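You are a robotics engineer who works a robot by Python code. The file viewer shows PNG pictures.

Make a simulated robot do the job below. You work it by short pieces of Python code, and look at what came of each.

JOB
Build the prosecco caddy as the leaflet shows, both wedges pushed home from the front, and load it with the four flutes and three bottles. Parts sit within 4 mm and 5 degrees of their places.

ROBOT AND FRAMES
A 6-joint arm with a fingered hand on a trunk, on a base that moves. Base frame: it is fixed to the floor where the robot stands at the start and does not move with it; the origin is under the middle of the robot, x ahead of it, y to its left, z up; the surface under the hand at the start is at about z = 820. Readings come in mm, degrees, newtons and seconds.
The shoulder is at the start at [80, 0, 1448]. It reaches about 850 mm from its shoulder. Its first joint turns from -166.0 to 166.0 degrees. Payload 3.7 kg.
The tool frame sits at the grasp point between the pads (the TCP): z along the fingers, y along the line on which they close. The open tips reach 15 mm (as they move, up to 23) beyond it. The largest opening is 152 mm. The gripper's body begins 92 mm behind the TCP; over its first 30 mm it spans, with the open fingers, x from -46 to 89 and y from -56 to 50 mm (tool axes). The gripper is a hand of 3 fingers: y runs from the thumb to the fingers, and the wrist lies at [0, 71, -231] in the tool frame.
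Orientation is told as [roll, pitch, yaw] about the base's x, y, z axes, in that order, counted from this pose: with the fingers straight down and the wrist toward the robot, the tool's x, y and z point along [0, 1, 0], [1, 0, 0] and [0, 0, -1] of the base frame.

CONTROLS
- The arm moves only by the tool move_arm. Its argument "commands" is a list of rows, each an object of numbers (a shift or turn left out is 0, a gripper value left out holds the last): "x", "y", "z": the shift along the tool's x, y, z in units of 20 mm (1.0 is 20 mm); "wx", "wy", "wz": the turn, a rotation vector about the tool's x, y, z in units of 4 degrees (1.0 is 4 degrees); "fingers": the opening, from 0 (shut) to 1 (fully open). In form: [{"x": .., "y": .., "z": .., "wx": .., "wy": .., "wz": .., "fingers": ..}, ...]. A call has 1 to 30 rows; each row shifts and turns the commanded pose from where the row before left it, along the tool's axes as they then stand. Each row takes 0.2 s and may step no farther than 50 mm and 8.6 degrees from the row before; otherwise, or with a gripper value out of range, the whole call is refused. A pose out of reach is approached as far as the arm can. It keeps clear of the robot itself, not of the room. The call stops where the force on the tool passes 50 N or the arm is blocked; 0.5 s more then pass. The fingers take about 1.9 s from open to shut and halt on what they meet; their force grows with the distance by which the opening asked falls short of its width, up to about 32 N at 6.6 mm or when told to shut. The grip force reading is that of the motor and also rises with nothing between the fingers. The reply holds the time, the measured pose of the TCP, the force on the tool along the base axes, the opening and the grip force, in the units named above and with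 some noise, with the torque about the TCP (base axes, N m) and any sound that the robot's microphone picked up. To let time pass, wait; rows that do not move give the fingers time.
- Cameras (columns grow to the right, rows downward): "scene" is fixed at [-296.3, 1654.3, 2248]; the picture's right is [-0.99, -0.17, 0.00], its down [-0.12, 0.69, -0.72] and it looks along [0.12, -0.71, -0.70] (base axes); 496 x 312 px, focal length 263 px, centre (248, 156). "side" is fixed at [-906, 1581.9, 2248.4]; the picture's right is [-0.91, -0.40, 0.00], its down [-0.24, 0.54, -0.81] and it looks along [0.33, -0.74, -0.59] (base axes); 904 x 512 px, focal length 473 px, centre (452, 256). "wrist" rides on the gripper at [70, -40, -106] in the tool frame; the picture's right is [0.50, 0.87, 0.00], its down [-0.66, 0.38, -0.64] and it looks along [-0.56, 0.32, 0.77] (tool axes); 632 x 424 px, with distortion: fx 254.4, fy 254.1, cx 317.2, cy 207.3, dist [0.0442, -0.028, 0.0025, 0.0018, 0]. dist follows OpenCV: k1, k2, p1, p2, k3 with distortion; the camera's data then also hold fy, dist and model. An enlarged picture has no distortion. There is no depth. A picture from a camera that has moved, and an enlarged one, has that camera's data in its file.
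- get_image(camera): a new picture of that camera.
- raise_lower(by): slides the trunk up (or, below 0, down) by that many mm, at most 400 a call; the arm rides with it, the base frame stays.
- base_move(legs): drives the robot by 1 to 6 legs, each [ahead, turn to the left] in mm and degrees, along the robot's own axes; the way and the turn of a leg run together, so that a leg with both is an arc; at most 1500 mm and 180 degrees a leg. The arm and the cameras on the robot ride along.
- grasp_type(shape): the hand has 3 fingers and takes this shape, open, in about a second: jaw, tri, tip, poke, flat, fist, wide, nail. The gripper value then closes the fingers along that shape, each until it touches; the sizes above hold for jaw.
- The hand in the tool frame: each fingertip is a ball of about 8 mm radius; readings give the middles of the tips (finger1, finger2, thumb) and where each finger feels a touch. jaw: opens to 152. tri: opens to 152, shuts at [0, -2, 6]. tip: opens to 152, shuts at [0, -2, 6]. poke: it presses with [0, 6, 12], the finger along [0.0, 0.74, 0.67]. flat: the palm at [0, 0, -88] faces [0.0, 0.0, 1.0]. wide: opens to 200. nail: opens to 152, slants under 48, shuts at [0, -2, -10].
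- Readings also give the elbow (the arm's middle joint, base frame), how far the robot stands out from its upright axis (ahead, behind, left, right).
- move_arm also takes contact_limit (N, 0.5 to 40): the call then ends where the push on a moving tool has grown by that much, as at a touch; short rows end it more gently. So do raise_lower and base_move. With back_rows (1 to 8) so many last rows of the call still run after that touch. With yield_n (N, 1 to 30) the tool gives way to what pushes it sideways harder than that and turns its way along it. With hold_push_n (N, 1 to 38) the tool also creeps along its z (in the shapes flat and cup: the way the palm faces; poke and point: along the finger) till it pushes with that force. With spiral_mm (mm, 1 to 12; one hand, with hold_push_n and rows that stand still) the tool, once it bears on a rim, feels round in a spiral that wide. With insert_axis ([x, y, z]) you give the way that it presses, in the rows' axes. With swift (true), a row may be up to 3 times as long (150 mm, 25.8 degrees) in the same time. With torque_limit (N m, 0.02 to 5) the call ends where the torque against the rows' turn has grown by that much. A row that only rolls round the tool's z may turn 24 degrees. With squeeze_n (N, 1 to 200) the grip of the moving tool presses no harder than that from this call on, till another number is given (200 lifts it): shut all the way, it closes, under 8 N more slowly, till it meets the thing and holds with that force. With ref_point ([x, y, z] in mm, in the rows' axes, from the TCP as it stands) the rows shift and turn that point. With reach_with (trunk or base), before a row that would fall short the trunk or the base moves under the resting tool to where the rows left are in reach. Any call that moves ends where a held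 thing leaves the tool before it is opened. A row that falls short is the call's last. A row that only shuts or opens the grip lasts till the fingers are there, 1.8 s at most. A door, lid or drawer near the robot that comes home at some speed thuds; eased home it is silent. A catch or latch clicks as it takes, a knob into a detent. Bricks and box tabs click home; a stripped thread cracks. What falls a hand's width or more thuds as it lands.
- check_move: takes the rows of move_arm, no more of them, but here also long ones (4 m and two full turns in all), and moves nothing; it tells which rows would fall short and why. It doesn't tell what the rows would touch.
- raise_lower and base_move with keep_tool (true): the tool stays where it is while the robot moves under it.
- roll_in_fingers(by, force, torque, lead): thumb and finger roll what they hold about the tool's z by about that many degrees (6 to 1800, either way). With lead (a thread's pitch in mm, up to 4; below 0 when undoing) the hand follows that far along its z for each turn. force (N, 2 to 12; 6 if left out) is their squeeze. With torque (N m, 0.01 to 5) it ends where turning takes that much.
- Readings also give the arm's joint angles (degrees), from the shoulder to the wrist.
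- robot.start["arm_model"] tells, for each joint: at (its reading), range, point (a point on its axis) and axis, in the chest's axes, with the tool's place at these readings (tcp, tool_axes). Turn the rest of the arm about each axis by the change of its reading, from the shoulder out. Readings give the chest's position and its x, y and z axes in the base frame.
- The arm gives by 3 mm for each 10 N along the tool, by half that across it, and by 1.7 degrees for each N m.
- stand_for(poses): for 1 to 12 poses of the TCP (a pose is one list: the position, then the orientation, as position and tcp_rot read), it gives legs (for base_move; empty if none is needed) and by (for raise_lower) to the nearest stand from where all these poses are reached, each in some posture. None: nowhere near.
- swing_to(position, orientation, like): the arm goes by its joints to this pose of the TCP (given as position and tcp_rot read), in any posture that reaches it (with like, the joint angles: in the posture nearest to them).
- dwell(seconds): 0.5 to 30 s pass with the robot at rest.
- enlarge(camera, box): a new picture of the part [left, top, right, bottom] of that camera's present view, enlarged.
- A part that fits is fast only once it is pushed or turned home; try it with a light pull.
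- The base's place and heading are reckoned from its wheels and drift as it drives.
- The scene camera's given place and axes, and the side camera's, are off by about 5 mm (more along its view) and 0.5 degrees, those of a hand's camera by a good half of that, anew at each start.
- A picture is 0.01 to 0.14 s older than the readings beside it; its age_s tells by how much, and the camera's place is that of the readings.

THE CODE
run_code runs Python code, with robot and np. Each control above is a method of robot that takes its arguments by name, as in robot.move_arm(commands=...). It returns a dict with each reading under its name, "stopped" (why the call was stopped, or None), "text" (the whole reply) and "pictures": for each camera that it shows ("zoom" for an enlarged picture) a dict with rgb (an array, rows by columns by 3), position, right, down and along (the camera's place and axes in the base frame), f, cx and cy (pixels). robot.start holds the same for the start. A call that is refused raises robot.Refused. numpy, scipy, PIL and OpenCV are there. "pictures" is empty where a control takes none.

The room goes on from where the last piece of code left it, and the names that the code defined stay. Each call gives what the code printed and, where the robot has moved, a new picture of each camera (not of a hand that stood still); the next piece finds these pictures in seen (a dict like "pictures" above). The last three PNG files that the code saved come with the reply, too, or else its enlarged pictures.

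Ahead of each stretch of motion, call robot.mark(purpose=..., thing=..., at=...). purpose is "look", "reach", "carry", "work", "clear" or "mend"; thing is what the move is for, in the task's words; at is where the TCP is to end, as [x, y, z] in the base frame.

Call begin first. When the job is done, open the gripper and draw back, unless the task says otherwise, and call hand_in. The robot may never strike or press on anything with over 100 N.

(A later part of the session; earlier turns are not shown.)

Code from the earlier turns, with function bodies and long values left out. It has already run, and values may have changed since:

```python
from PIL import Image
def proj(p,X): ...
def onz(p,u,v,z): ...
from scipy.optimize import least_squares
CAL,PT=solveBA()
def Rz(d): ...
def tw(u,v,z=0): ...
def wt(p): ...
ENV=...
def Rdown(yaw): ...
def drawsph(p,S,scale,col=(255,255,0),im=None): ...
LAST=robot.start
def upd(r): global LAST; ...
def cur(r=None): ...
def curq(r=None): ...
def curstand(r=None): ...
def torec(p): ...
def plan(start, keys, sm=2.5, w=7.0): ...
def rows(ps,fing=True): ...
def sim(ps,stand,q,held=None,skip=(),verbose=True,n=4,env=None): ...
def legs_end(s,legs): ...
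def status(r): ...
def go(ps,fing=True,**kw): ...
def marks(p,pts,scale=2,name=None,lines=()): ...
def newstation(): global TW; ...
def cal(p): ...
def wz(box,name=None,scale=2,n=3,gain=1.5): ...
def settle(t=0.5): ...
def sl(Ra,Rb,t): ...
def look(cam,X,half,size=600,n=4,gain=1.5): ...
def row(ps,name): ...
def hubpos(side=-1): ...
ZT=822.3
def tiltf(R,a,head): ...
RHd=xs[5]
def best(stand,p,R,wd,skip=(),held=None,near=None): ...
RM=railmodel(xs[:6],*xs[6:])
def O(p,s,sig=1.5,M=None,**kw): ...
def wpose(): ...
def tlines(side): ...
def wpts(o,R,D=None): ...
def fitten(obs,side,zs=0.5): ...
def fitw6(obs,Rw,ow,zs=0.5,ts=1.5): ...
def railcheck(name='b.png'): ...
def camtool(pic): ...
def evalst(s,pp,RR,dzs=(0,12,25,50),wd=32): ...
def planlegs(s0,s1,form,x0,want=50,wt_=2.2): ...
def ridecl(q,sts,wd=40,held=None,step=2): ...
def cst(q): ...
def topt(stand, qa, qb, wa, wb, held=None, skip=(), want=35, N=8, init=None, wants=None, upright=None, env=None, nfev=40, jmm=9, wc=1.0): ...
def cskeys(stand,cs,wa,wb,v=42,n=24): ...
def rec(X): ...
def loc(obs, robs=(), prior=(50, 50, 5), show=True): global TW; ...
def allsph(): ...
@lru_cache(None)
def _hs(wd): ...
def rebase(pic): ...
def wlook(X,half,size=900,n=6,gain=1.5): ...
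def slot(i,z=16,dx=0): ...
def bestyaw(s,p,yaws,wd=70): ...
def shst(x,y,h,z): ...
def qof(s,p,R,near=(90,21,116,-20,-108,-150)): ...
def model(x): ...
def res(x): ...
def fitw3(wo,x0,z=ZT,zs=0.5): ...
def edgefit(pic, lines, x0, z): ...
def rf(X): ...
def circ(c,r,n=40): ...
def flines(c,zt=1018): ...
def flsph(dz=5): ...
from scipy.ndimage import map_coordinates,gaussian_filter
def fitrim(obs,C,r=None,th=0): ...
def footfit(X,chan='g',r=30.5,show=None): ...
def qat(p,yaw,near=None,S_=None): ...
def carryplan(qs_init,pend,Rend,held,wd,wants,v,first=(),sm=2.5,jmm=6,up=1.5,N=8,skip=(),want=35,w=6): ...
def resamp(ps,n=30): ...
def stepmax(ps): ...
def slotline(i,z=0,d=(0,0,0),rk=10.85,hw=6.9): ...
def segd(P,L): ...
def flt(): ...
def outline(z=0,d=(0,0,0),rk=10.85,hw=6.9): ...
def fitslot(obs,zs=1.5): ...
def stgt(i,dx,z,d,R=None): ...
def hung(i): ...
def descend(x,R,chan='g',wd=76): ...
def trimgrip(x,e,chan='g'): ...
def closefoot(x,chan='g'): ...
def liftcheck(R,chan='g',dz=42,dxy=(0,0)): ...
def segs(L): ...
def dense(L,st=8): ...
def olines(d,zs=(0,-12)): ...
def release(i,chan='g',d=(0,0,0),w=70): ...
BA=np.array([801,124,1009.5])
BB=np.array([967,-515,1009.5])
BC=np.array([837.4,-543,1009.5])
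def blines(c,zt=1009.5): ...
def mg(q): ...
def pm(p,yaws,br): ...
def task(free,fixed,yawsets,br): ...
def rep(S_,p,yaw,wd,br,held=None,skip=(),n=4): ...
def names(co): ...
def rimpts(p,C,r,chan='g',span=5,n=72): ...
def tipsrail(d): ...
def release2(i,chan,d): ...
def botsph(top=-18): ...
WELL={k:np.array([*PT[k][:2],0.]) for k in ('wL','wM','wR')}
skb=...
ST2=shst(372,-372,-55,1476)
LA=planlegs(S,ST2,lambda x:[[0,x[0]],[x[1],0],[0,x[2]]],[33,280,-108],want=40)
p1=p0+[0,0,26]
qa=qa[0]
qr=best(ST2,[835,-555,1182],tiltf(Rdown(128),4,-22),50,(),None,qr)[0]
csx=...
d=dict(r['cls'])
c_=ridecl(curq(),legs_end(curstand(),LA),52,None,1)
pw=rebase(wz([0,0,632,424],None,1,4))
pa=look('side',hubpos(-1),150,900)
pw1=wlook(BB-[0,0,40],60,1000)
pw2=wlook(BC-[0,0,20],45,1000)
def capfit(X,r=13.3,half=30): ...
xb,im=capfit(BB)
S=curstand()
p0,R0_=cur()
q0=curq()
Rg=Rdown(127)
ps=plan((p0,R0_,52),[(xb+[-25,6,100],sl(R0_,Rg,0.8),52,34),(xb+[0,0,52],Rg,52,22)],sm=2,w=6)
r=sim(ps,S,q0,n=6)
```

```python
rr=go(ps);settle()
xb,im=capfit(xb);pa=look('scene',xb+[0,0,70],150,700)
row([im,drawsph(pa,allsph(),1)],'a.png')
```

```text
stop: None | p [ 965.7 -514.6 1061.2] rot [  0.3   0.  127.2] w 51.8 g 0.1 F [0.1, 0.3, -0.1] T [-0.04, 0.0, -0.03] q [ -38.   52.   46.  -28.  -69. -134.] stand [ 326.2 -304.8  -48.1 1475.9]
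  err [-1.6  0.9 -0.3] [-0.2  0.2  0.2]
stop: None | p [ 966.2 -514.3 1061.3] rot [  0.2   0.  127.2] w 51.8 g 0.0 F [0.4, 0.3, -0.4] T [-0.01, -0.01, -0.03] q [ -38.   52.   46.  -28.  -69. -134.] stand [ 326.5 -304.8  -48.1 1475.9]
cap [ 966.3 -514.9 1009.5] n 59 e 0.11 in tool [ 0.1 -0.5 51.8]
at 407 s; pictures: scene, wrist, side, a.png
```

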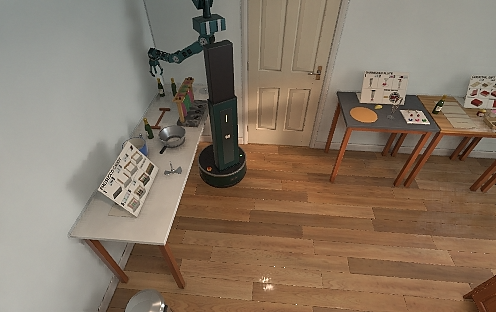

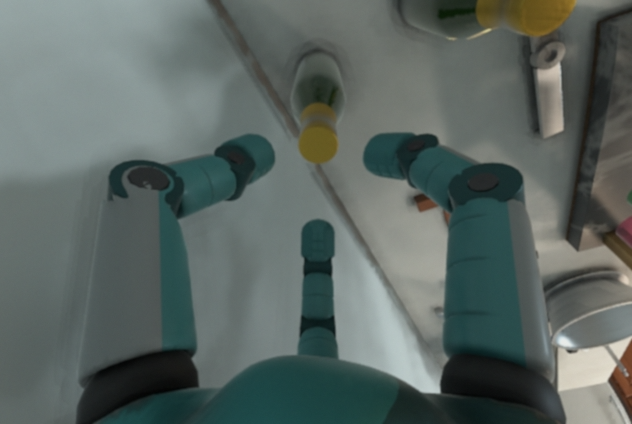

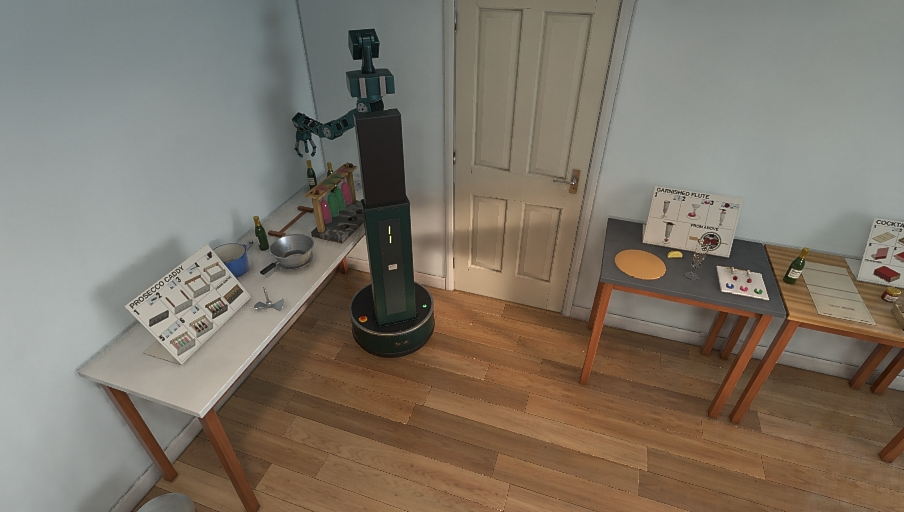

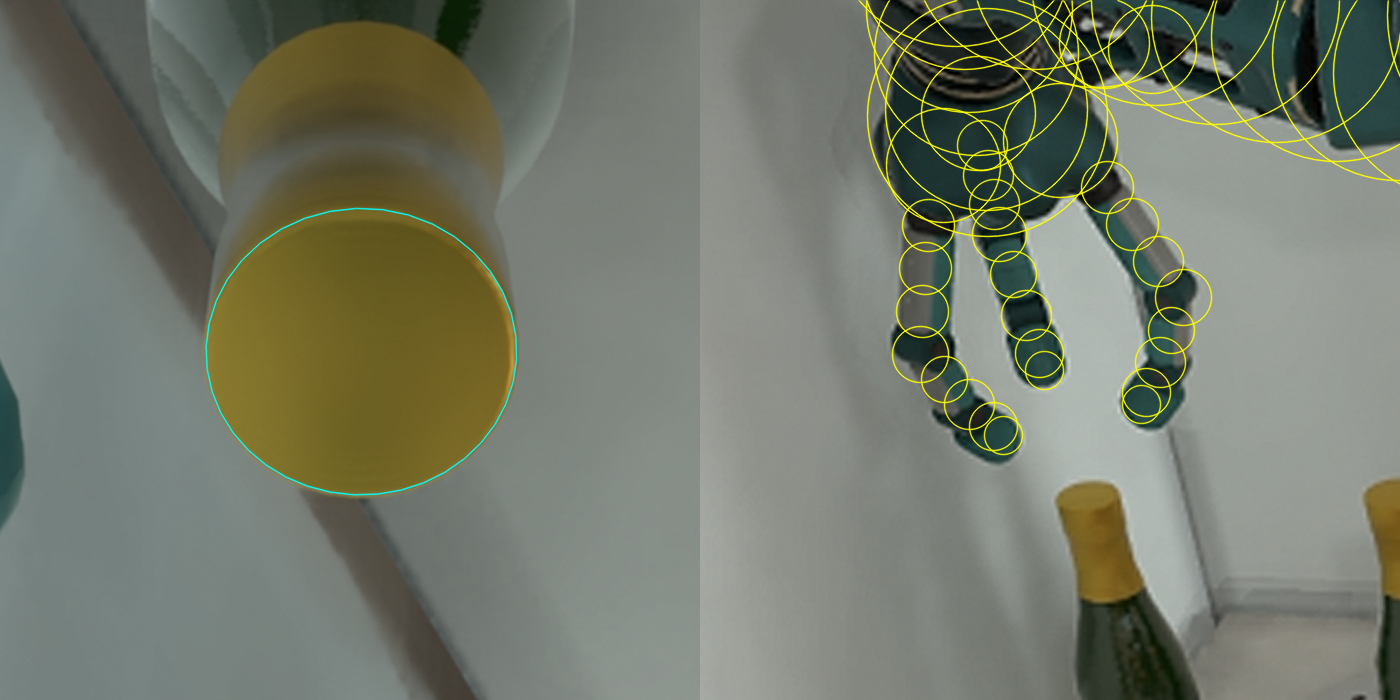

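```python
r=upd(robot.raise_lower(by=-69));status(r);settle()
xb2,im=capfit(xb,half=24)
pa=look('scene',xb+[0,0,-10],70,700)
row([im,drawsph(pa,allsph(),1)],'a.png');print(LAST['fingertips'])
```

```text
stop: None | p [ 967.5 -513.5  993.8] rot [  0.2   0.  127.2] w 51.8 g 0.0 F [-0.3, 0.0, -0.1] T [0.02, 0.02, -0.02] q [ -38.   52.   46.  -28.  -68. -133.] stand [ 326.1 -305.1  -48.1 1408.5]
stop: None | p [ 968.  -514.3  991.4] rot [  0.3   0.  127.2] w 51.8 g 0.1 F [-0.2, -0.4, -0.4] T [-0.01, 0.02, -0.01] q [ -38.   52.   46.  -28.  -68. -133.] stand [ 326.3 -305.2  -48.1 1408.5]
cap [ 968.3 -515.1 1009.5] n 54 e 0.15 in tool [  0.4  -0.8 -18.1]
[[29.5, 17.2, 5.9], [-29.7, 17.0, 5.3], [0.1, -34.0, 5.7]]
at 409 s; pictures: scene, wrist, side, a.png
```

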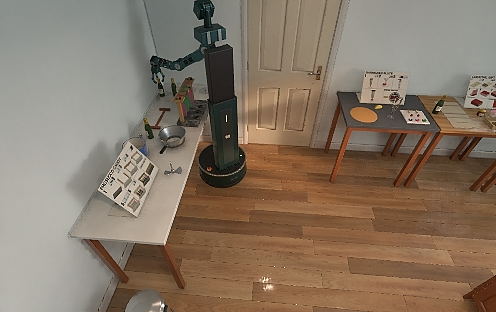

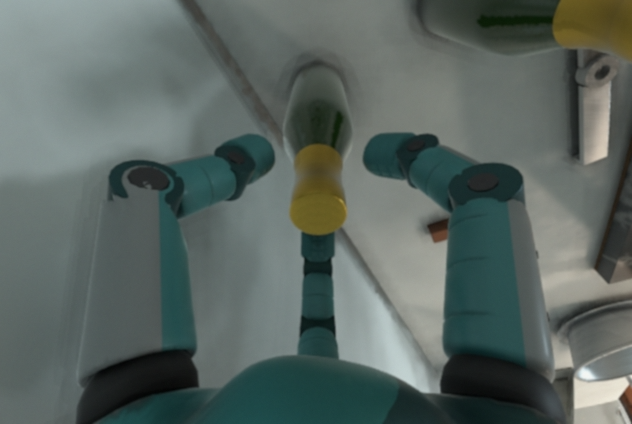

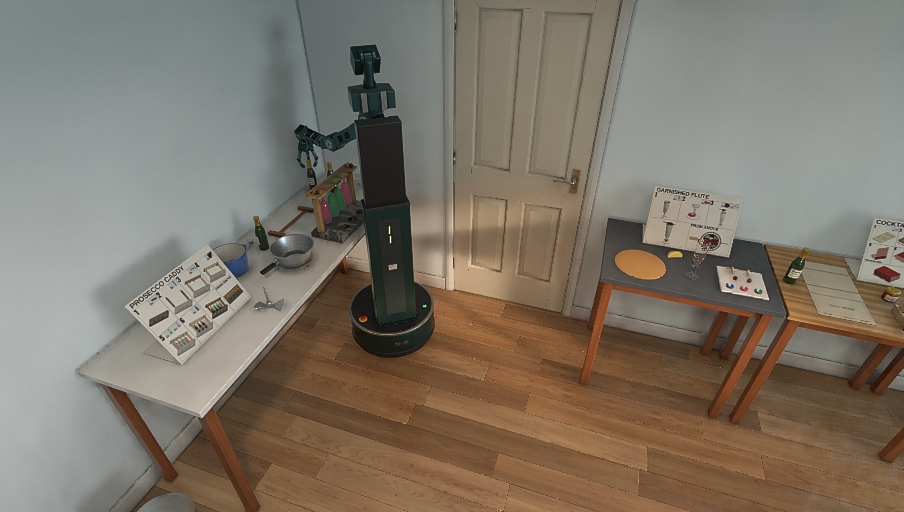

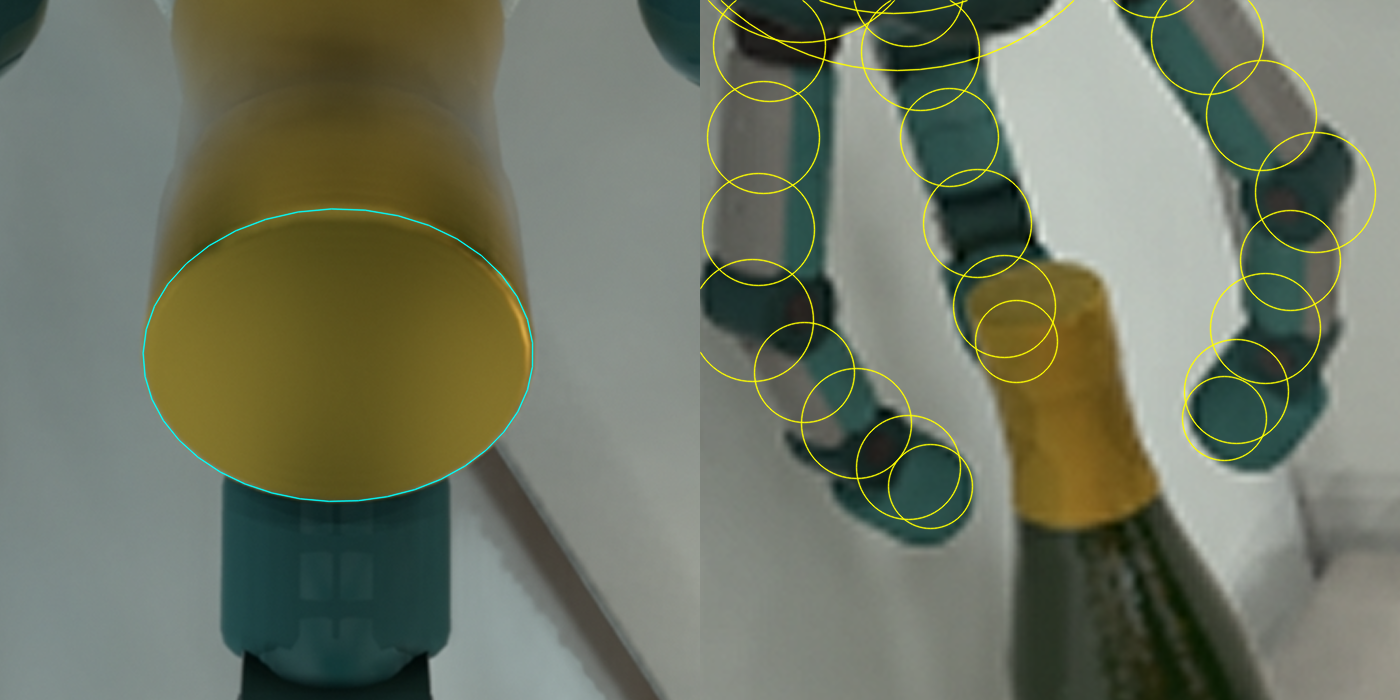

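```python
def botlines(b,zb=169,top=(0,0,-18),rb=25.3):
    # b: bottom centre offset in the tool frame (x,y); returns rings
    pc,Rc=cur();t=np.linspace(0,2*np.pi,60);top=np.array(top,float);B=np.array([b[0],b[1],zb]);L=[]
    for f,r in ((0,13.3),(0.47,rb),(0.985,rb)):
        C=top+(B-top)*f;L.append(np.array([pc+Rc@(C+[r*np.cos(a),r*np.sin(a),0]) for a in t]))
    return L
def botpic(b=(0,0),top=(0,0,-18),size=900):
    pc,Rc=cur();p=wlook(pc+Rc@[0,0,105],42,size,6);return p,marks(p,{},1,None,botlines(b,top[2]+187.2,top))
pb0,im0=botpic((0.4,-0.8),(0.4,-0.8,-18.1))
r=upd(robot.move_arm(commands=[{'fingers':40/152},{'fingers':31/152},{'fingers':0.0}],squeeze_n=20));status(r)
r=settle(0.6);print(r.get('touch'),r['fingertips'],r['mean force'])
if r.get('touch') and all(t is not None for t in r['touch']) and 18<r['width']<28:
    robot.mark(purpose='carry',thing='bottle',at=torec(WELL['wR']+[0,0,995]))
    r=upd(robot.raise_lower(by=68));status(r);r=settle();print(r.get('touch'),r['mean force'])
pc,Rc=cur();xc,imc=capfit(pc+Rc@[0,0,-18.1],half=24);TOP=Rc.T@(xc-pc)
pb1,im1=botpic(TOP[:2],TOP)
row([im0,im1],'a.png')
```

```text
stop: None | p [ 967.9 -514.2  991. ] rot [  0.3   0.  127.2] w 32.0 g 19.8 F [-0.1, -0.4, 0.0] T [-0.01, -0.01, -0.01] q [ -38.   52.   46.  -28.  -68. -133.] stand [ 326.2 -305.2  -48.1 1408.5]
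stop: None | p [ 968.  -514.2  991. ] rot [  0.3   0.  127.2] w 32.1 g 20.2 F [-0.1, -0.2, -0.1] T [0.0, 0.02, -0.01] q [ -38.   52.   46.  -28.  -68. -133.] stand [ 326.3 -305.2  -48.1 1408.5]
[[12.3, 5.7, 4.2], [-10.8, 6.8, 4.1], [-0.6, -16.0, 4.1]] [[16.2, 8.9, 3.8], [-15.1, 9.5, 4.6], [-0.3, -21.3, 4.4]] [-0.52, 0.25, -0.1]
cap [ 969.4 -515.3 1009.1] n 55 e 0.19 in tool [ -0.3  -1.7 -18.1]
at 412 s; pictures: scene, wrist, side, a.png
```

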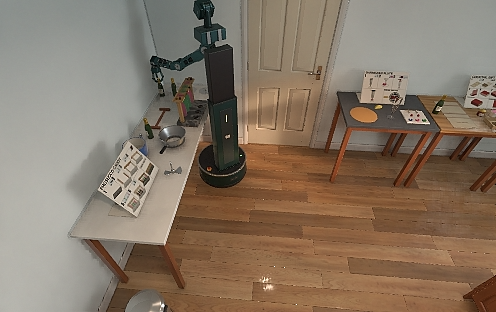

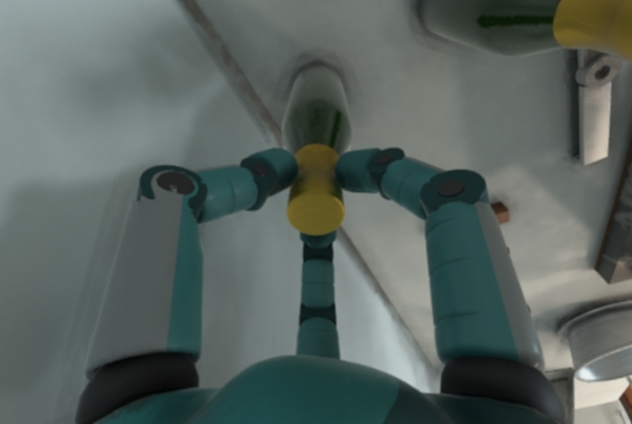

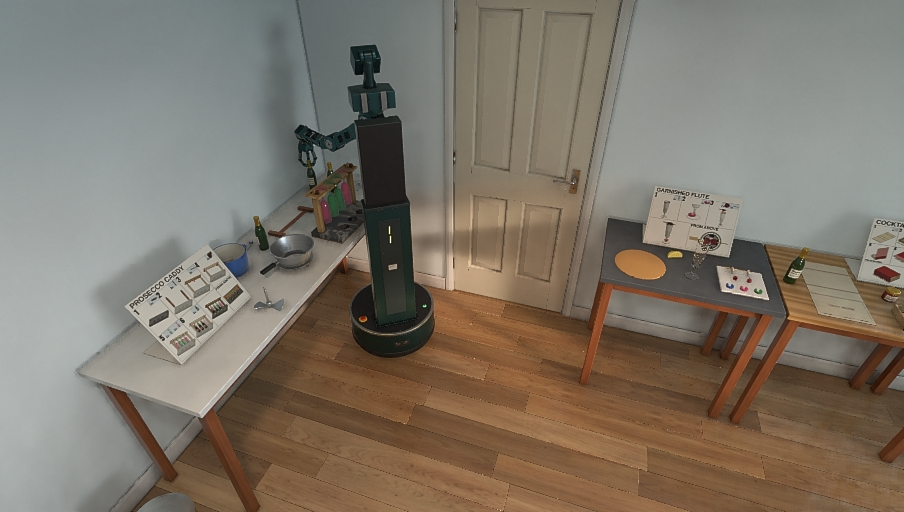

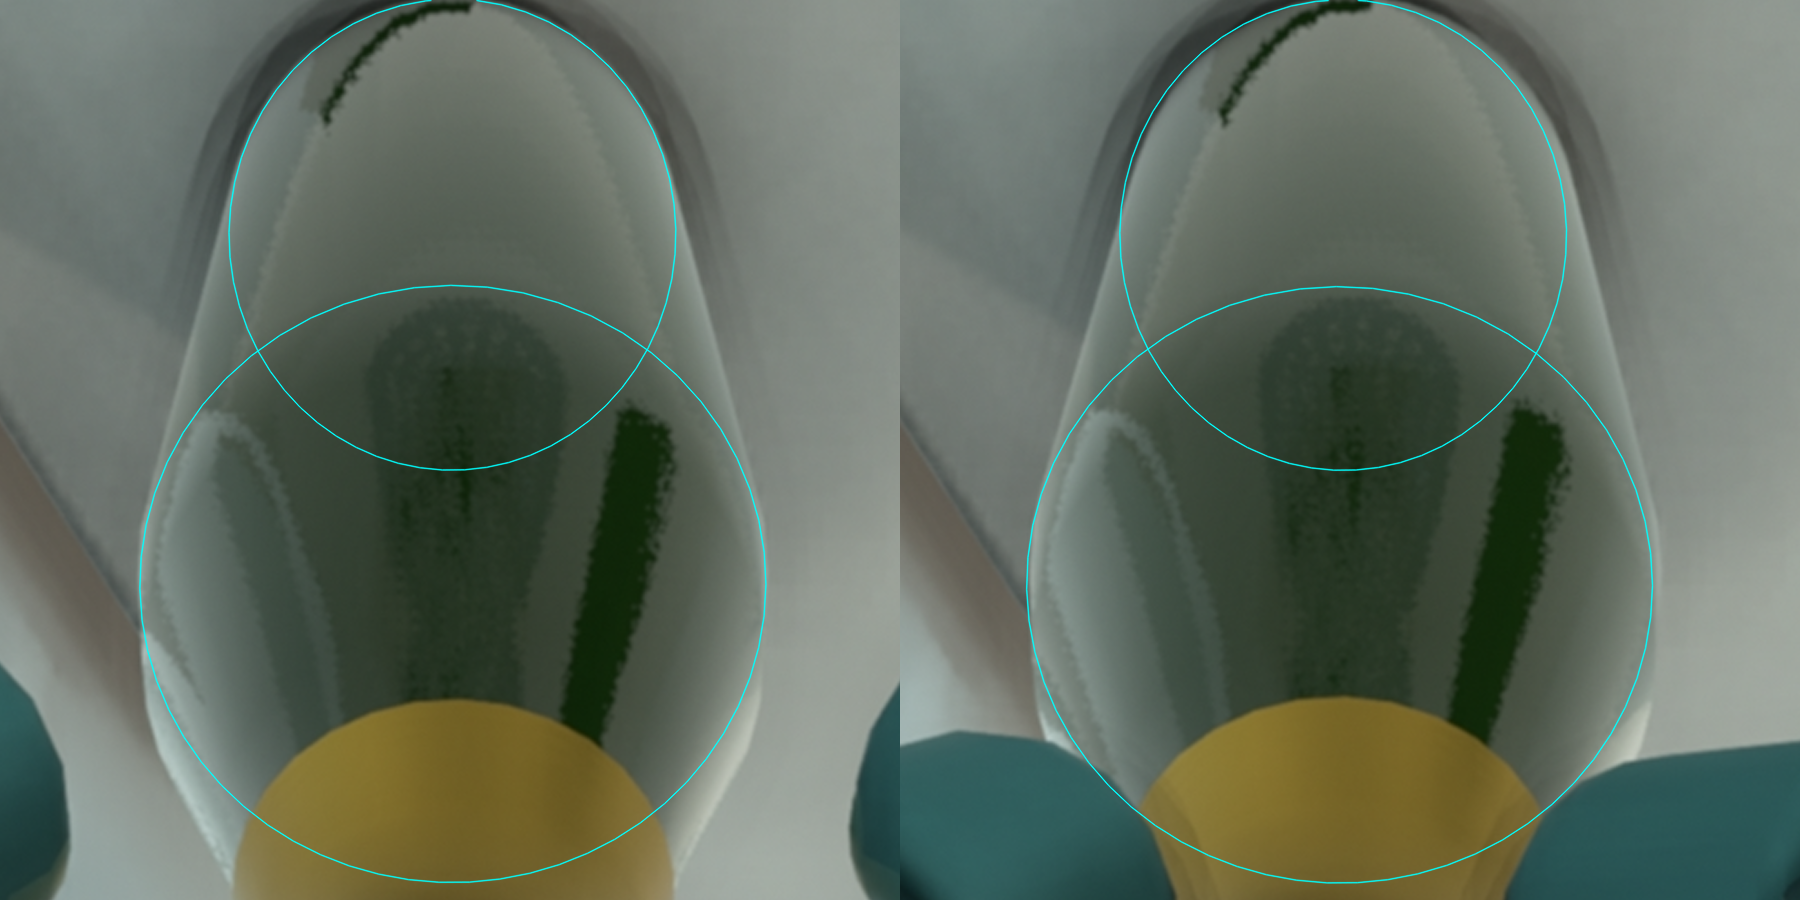

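```python
robot.mark(purpose='carry',thing='bottle',at=torec(WELL['wR']+[0,0,995]))
r=upd(robot.raise_lower(by=68));status(r);r=settle();print(r.get('touch'),r['fingertips'],r['mean force'])
def botpic(b=(0,0),top=(0,0,-18),size=900):
    pc,Rc=cur();p=wlook(pc+Rc@[0,0,135],46,size,6);return p,marks(p,{},1,None,botlines(b,top[2]+187.2,top))
pc,Rc=cur();xc,imc=capfit(pc+Rc@[0,0,-18.1],half=24);TOP=Rc.T@(xc-pc)
pb1,im1=botpic((0.4,-0.8),TOP)
pa=look('scene',pc-[0,0,70],130,900)
row([im1,marks(pa,{},1,None,botlines((0.4,-0.8),169,TOP))],'a.png')
```

```text
stop: None | p [ 967.  -514.6 1058.4] rot [  0.3   0.  127.2] w 32.0 g 20.5 F [0.0, -0.1, -3.7] T [0.02, 0.0, -0.02] q [ -38.   52.   46.  -28.  -69. -134.] stand [ 326.  -303.6  -48.1 1475.6]
stop: None | p [ 967.2 -514.6 1058.8] rot [  0.3   0.  127.2] w 32.0 g 20.0 F [0.5, -0.8, -4.1] T [0.01, -0.02, 0.02] q [ -38.   52.   46.  -28.  -69. -134.] stand [ 326.  -303.7  -48.1 1475.5]
[[12.3, 6.9, 3.6], [-10.5, 6.5, 3.7], [-0.3, -16.1, 5.2]] [[16.2, 8.9, 3.8], [-15.1, 9.5, 4.6], [-0.3, -21.3, 4.4]] [0.19, -0.19, -3.68]
cap [ 968.6 -516.  1076.9] n 59 e 0.24 in tool [ -0.1  -1.9 -18.1]
at 414 s; pictures: scene, wrist, side, a.png
```

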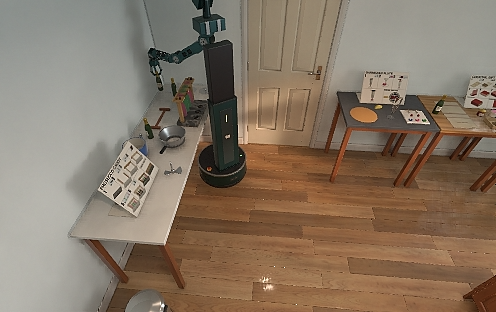

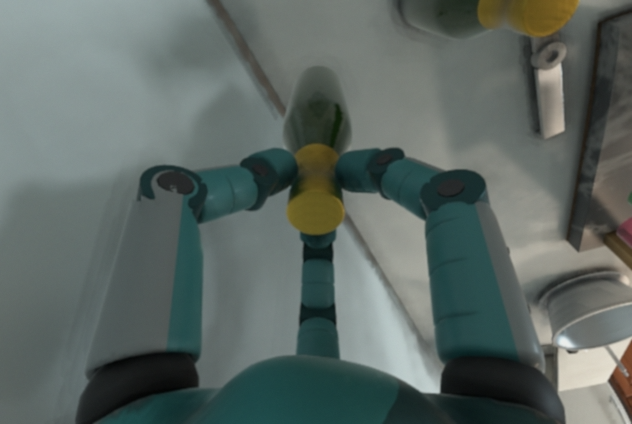

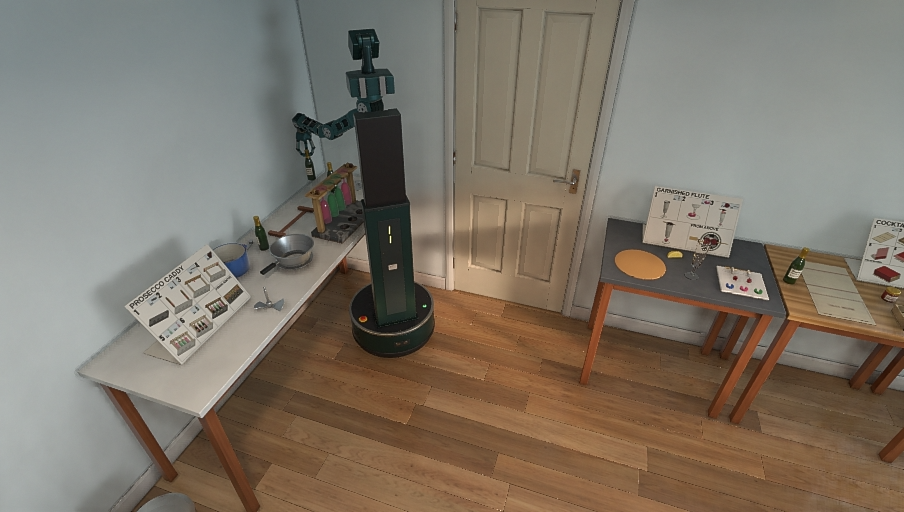

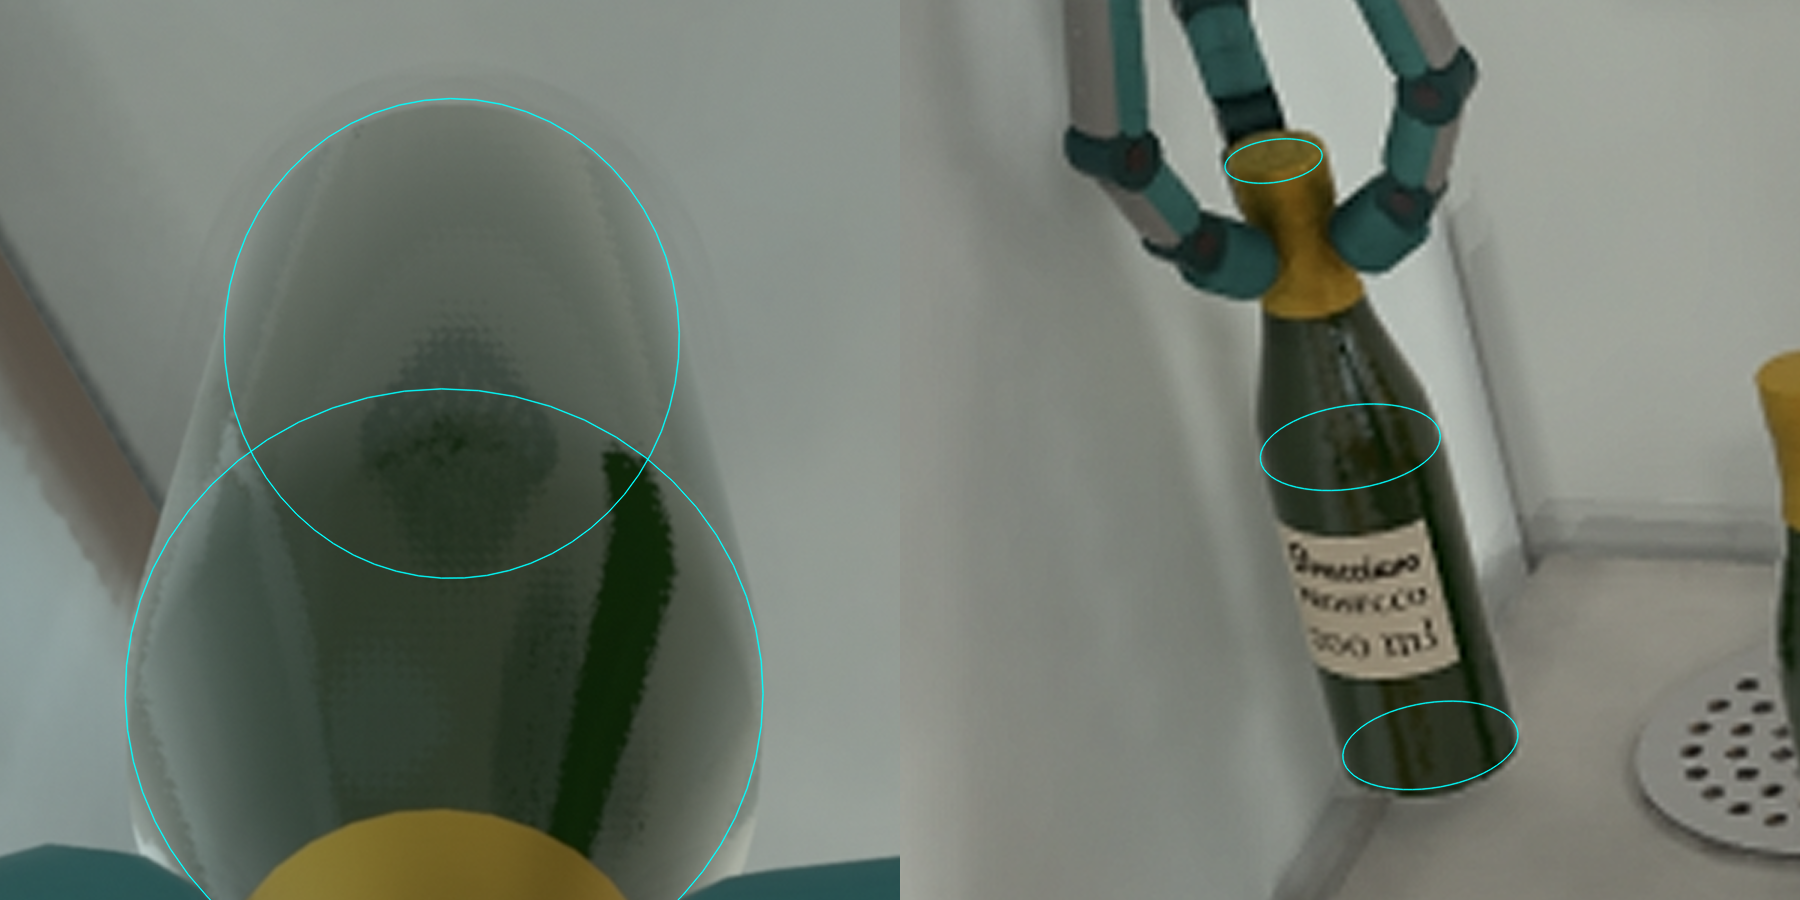

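```python
ENV.pop('botB',None);S=curstand();HB=botsph(-18)
for d_ in (140,152,165):
    sts=legs_end(S,[[-d_,0]]);St=sts[-1];print(d_,np.round(St),ridecl(curq(),sts,24,HB,1))
    rep(St,WELL['wR']+[0,0,1036],RHd+120,24,-1,HB,skb,2)
    h_=np.degrees(np.arctan2(BC[1]-St[1]-80*np.sin(np.radians(St[2])),BC[0]-St[0]-80*np.cos(np.radians(St[2]))))
    rep(St,[BC[0],BC[1],1061],h_+158,50,-1,None,skb,2);rep((*St[:3],St[3]-69),[BC[0],BC[1],992],h_+158,50,-1,None,skb,3)
```

```text
140 [ 233. -199.  -48. 1476.] (np.float64(48.789636722966975), ('wall', 'hand'))
   [ 512. -347. 1036.] 123 [ -39.  -12.  140.  -29.  -97. -144.] jm 7 [(('rail', 'fing'), 10), (('hung3', 'fing'), 21)]
   [ 837. -543. 1061.] 131 [ -24.   52.   45.  -18.  -61. -152.] jm 20 [(('column', 'arm'), 69), (('tenR', 'arm'), 113)]
   [ 837. -543.  992.] 131 [ -24.   52.   45.  -18.  -61. -152.] jm 20 [(('tenR', 'arm'), 45), (('wedgeR', 'arm'), 49), (('botC', 'hand'), 54)]
152 [ 225. -191.  -48. 1476.] (np.float64(50.583790120839126), ('wall', 'hand'))
   [ 512. -347. 1036.] 123 [ -37.  -11.  139.  -28.  -97. -145.] jm 8 [(('rail', 'fing'), 10), (('hung3', 'fing'), 21)]
   [ 837. -543. 1061.] 130 [ -23.   56.   36.  -19.  -56. -150.] jm 22 [(('column', 'arm'), 69), (('botC', 'hand'), 123)]
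   [ 837. -543.  992.] 130 [ -23.   56.   36.  -19.  -56. -150.] jm 22 [(('botC', 'hand'), 54), (('tenR', 'arm'), 62), (('wedgeR', 'arm'), 67)]
165 [ 216. -181.  -48. 1476.] (np.float64(47.59353445771899), ('wall', 'hand'))
   [ 512. -347. 1036.] 123 [ -35.   -9.  137.  -26.  -96. -147.] jm 10 [(('rail', 'fing'), 10), (('hung3', 'fing'), 21)]
   none [ 837. -543. 1061.] 129.96372535353788
   none [ 837. -543.  992.] 129.96372535353788
at 414 s; pictures: none, as the robot has not moved
```

```python
r=upd(robot.base_move(legs=[[-148,0]]));status(r);r=settle();print(r.get('touch'));newstation()
pw=rebase(wz([0,0,632,424],None,1,4))
Image.fromarray(marks(pw,{k:v for k,v in PT.items() if k in ('btA','btC','wL','wM','wR','BR','BL','FR','barh')},3,None,olines((0,0,0),(0,))+blines(BA))).save('a.png')
pc,Rc=cur();pa=look('side',pc-[0,0,30],150,900);pb=look('scene',pc-[0,0,30],150,900);row([marks(pa,{},1,None,botlines((0.4,-0.8),169,TOP)),marks(pb,{},1,None,botlines((0.4,-0.8),169,TOP))],'b.png')
```

```text
stop: None | p [ 867.  -403.4 1061. ] rot [  0.2   0.1 127.3] w 32.0 g 20.0 F [0.9, 0.7, -3.8] T [-0.02, 0.01, -0.01] q [ -38.   52.   46.  -28.  -69. -134.] stand [ 226.7 -193.2  -48.  1474.2]
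stop: None | p [ 868.3 -403.5 1059. ] rot [  0.3   0.  127.3] w 32.0 g 19.9 F [-0.4, 0.0, -3.3] T [0.03, -0.01, 0.02] q [ -38.   52.   46.  -28.  -69. -134.] stand [ 227.  -194.6  -48.  1475. ]
[[11.3, 5.8, 4.2], [-10.8, 5.7, 4.3], [0.0, -15.5, 5.3]]
at 416 s; pictures: scene, wrist, side, a.png, b.png
```

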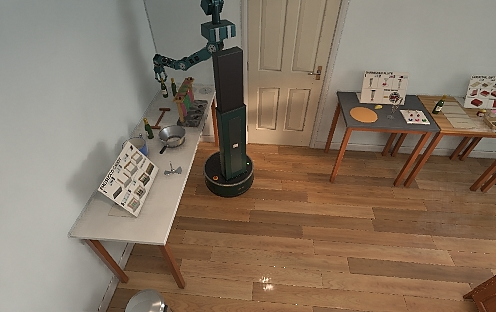

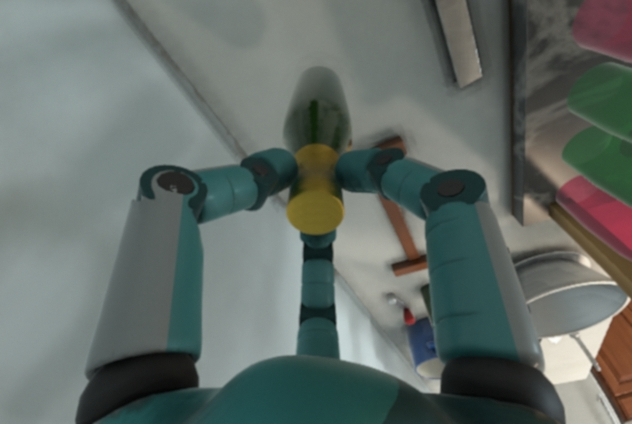

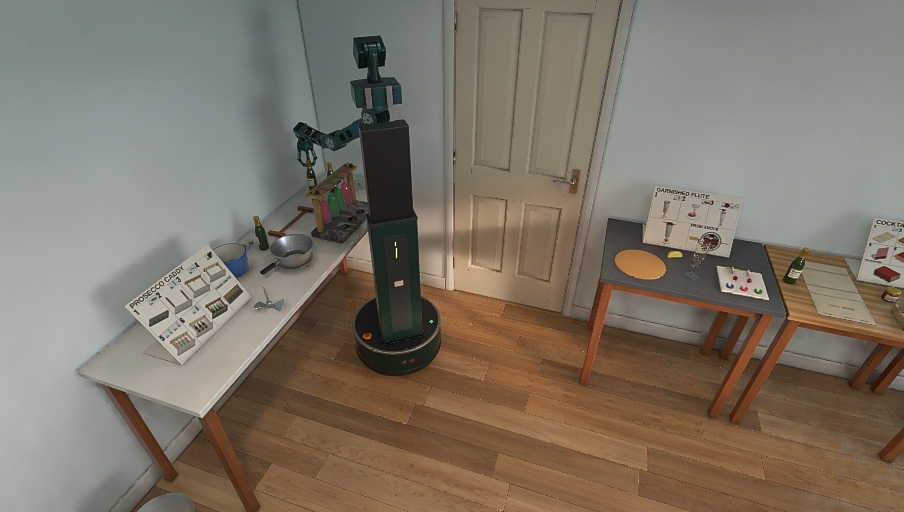

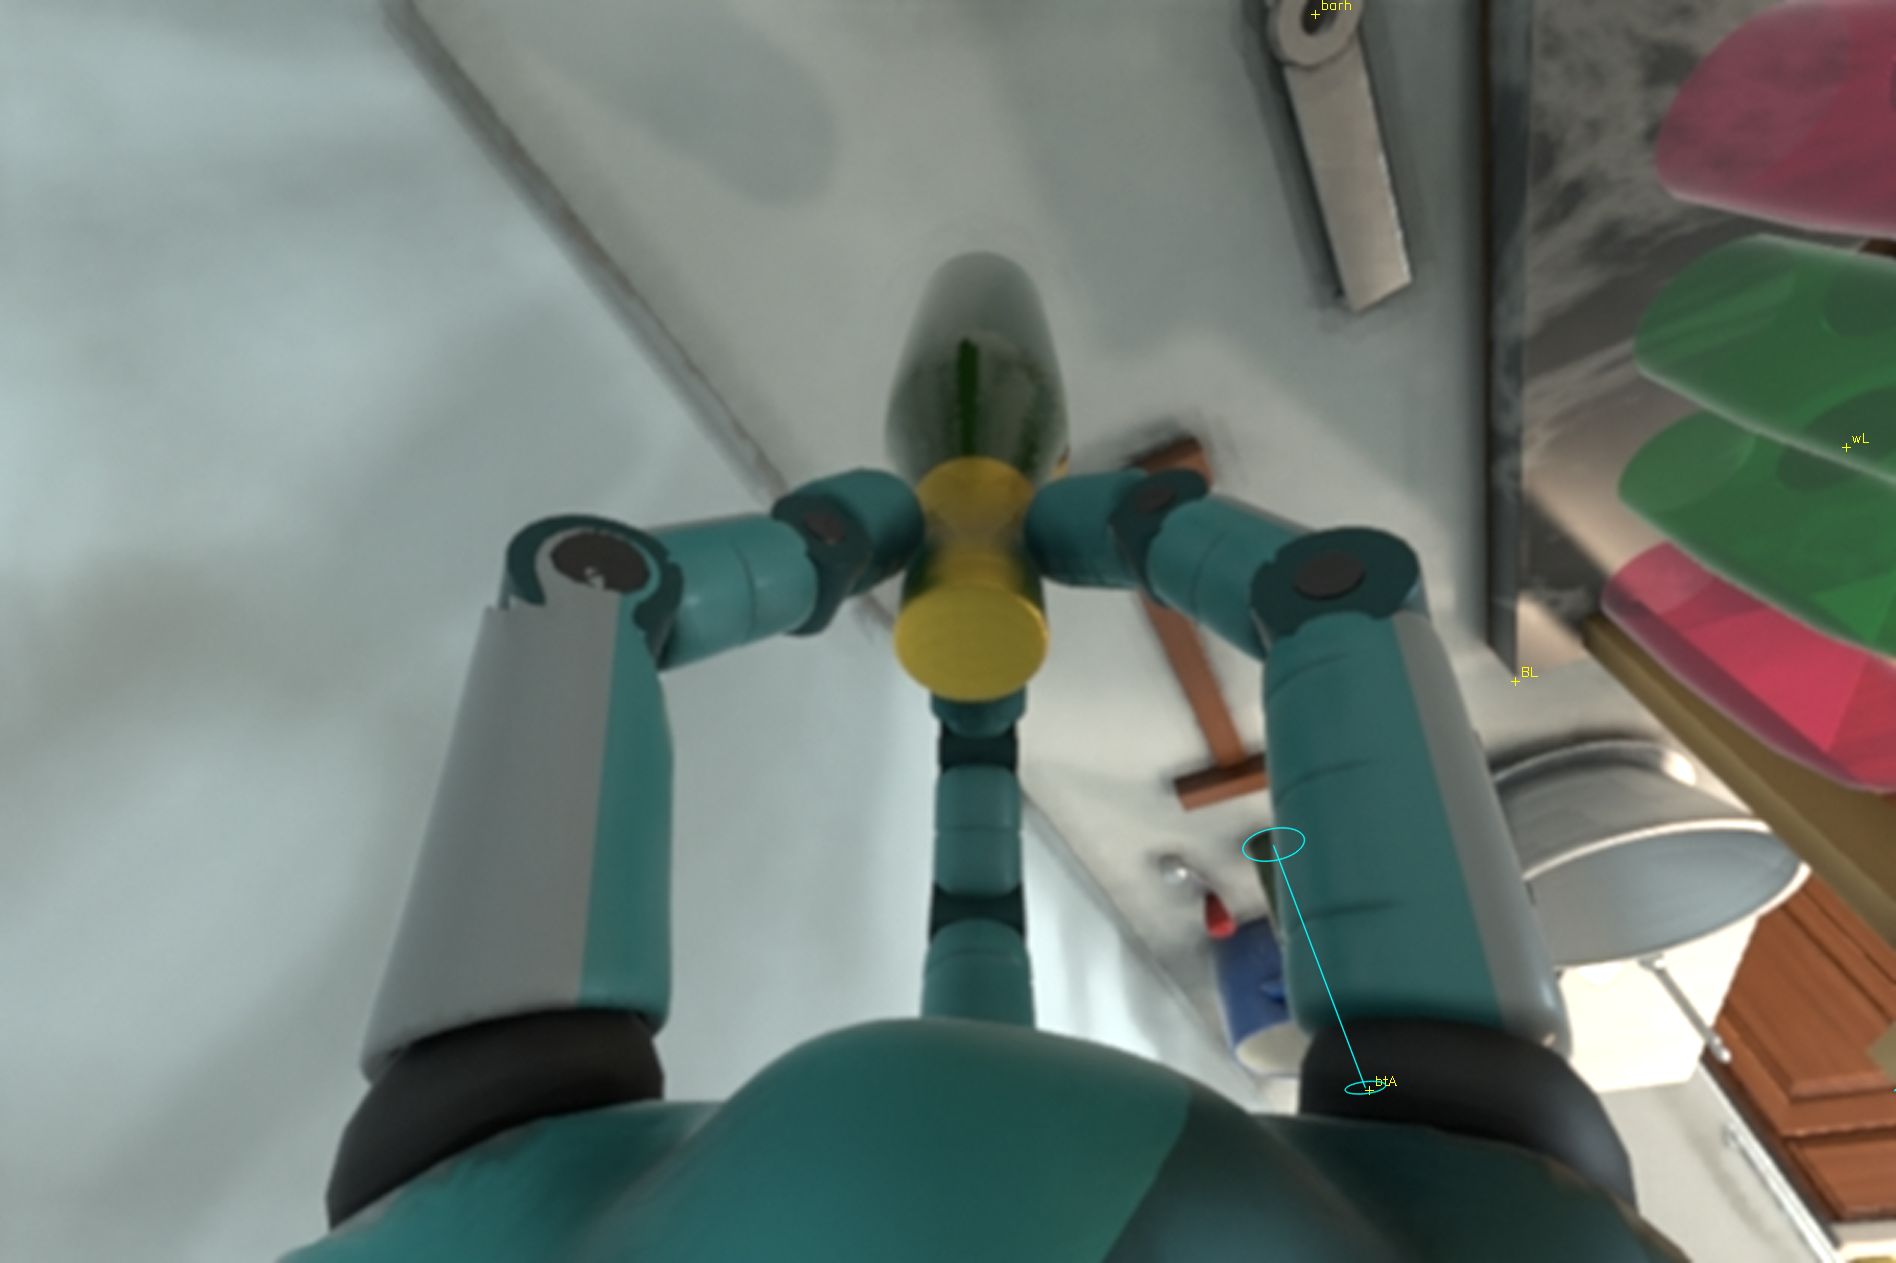

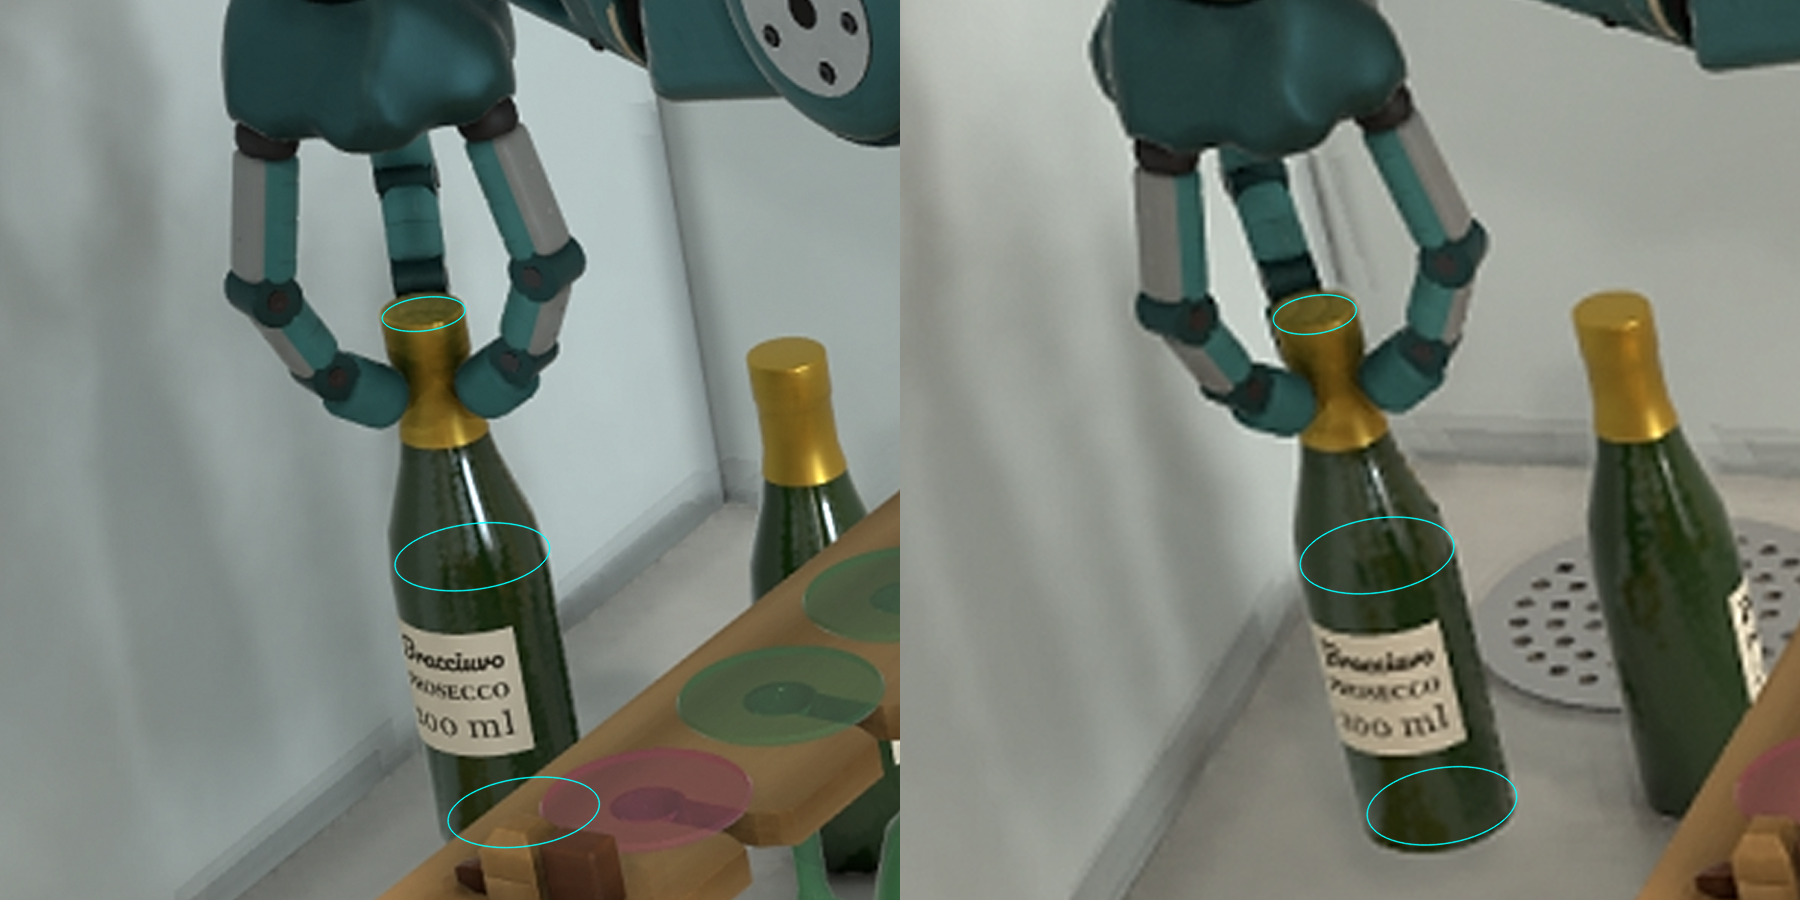

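```python
loc(O(pw,3,1.0,PT,barh=(1315,10),BL=(1517,678)),prior=(5,5,0.5))
S=curstand();Rw=Rdown(RHd+120)
def wpos(k,z,dx=0,dy=0): return WELL[k]+[0,0,z]+Rz(RHd)@[dx,dy,0]
Qi=[]
for p,y in [([780,-455,1062],128),([690,-540,1062],122),([590,-560,1060],112),([500,-520,1055],105),([470,-440,1048],108)]:
    Qi.append(best(S,np.array(p,float),Rdown(y),24,(),HB,Qi[-1] if Qi else curq())[0])
ps,r=carryplan(Qi,wpos('wR',1038,-14,-4),Rw,HB,24,{('rail','fing'):28,('postR','held'):45,('hung4','held'):40,('hung4','fing'):30,('hung3','fing'):30,('wedgeR','fing'):32,('tenR','fing'):32,('plate','held'):20,('botC','held'):45,('bar','held'):30},[26,38,38,36,30,16],sm=2.5,jmm=7,N=10,up=3)
print(stepmax(ps))
for i in range(0,len(ps),2): print(i,np.round(ps[i][0]),np.round(np.degrees(ps[i][1][:2,2]),1),np.round(r['qs'][i]))
print(robot.check_move(commands=rows(ps,False))['text'])
```

```text
res [ 0.  -0.1 -0.   0.6] 
shift [ 0.28  1.91 -0.06] stand [ 227.2 -192.7  -48.1 1475. ] tcp [ 868.4 -402.3 1059. ]
  topt cost 197
  rows 22 max step 9 jm 6 min|q5| 69 q0 [ -38.   52.   46.  -28.  -69. -133.] q1 [ -35.  -13.  141.  -27.  -96. -147.]
   [('plate/held', 16, 22), ('rail/fing', 24, 22), ('wedgeR/fing', 30, 13), ('tenR/fing', 32, 11), ('hung3/fing', 35, 22), ('hung4/fing', 41, 17), ('table/held', 46, 22), ('rail/held', 47, 8), ('postR/fing', 47, 10), ('botC/held', 47, 5)]
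(np.float64(36.57965002552745), np.float64(2.8001548080543097))
0 [ 868. -402. 1059.] [-0.2 -0.2] [ -38.   52.   46.  -28.  -69. -133.]
2 [ 852. -416. 1060.] [-0.1 -0.1] [ -37.   48.   54.  -27.  -72. -136.]
4 [ 805. -448. 1065.] [-0.  0.] [ -32.   40.   71.  -24.  -79. -143.]
6 [ 743. -480. 1072.] [-0. -0.] [ -26.   32.   87.  -22.  -85. -150.]
8 [ 678. -505. 1079.] [0. 0.] [ -20.   25.  101.  -20.  -91. -155.]
10 [ 609. -518. 1085.] [0. 0.] [ -14.   19.  114.  -19.  -96. -158.]
12 [ 545. -515. 1085.] [ 0. -0.] [  -9.   12.  125.  -19. -100. -160.]
14 [ 500. -483. 1072.] [ 0. -0.] [  -8.    3.  134.  -21. -101. -158.]
16 [ 488. -436. 1055.] [-0.1 -0. ] [ -15.   -5.  139.  -23.  -99. -154.]
18 [ 490. -395. 1044.] [-0.2  0. ] [ -24.  -10.  140.  -25.  -97. -150.]
20 [ 496. -364. 1039.] [-0.1 -0. ] [ -32.  -13.  141.  -26.  -96. -148.]
22 [ 498. -352. 1038.] [ 0. -0.] [ -35.  -13.  141.  -27.  -96. -147.]
every row is in reach
fingertips at the last pose, as now bent (base frame): [[493.0, -348.0, 1034.0], [520.0, -332.0, 1034.0], [522.0, -366.0, 1034.0]]
at 416 s; pictures: scene, wrist, side
```

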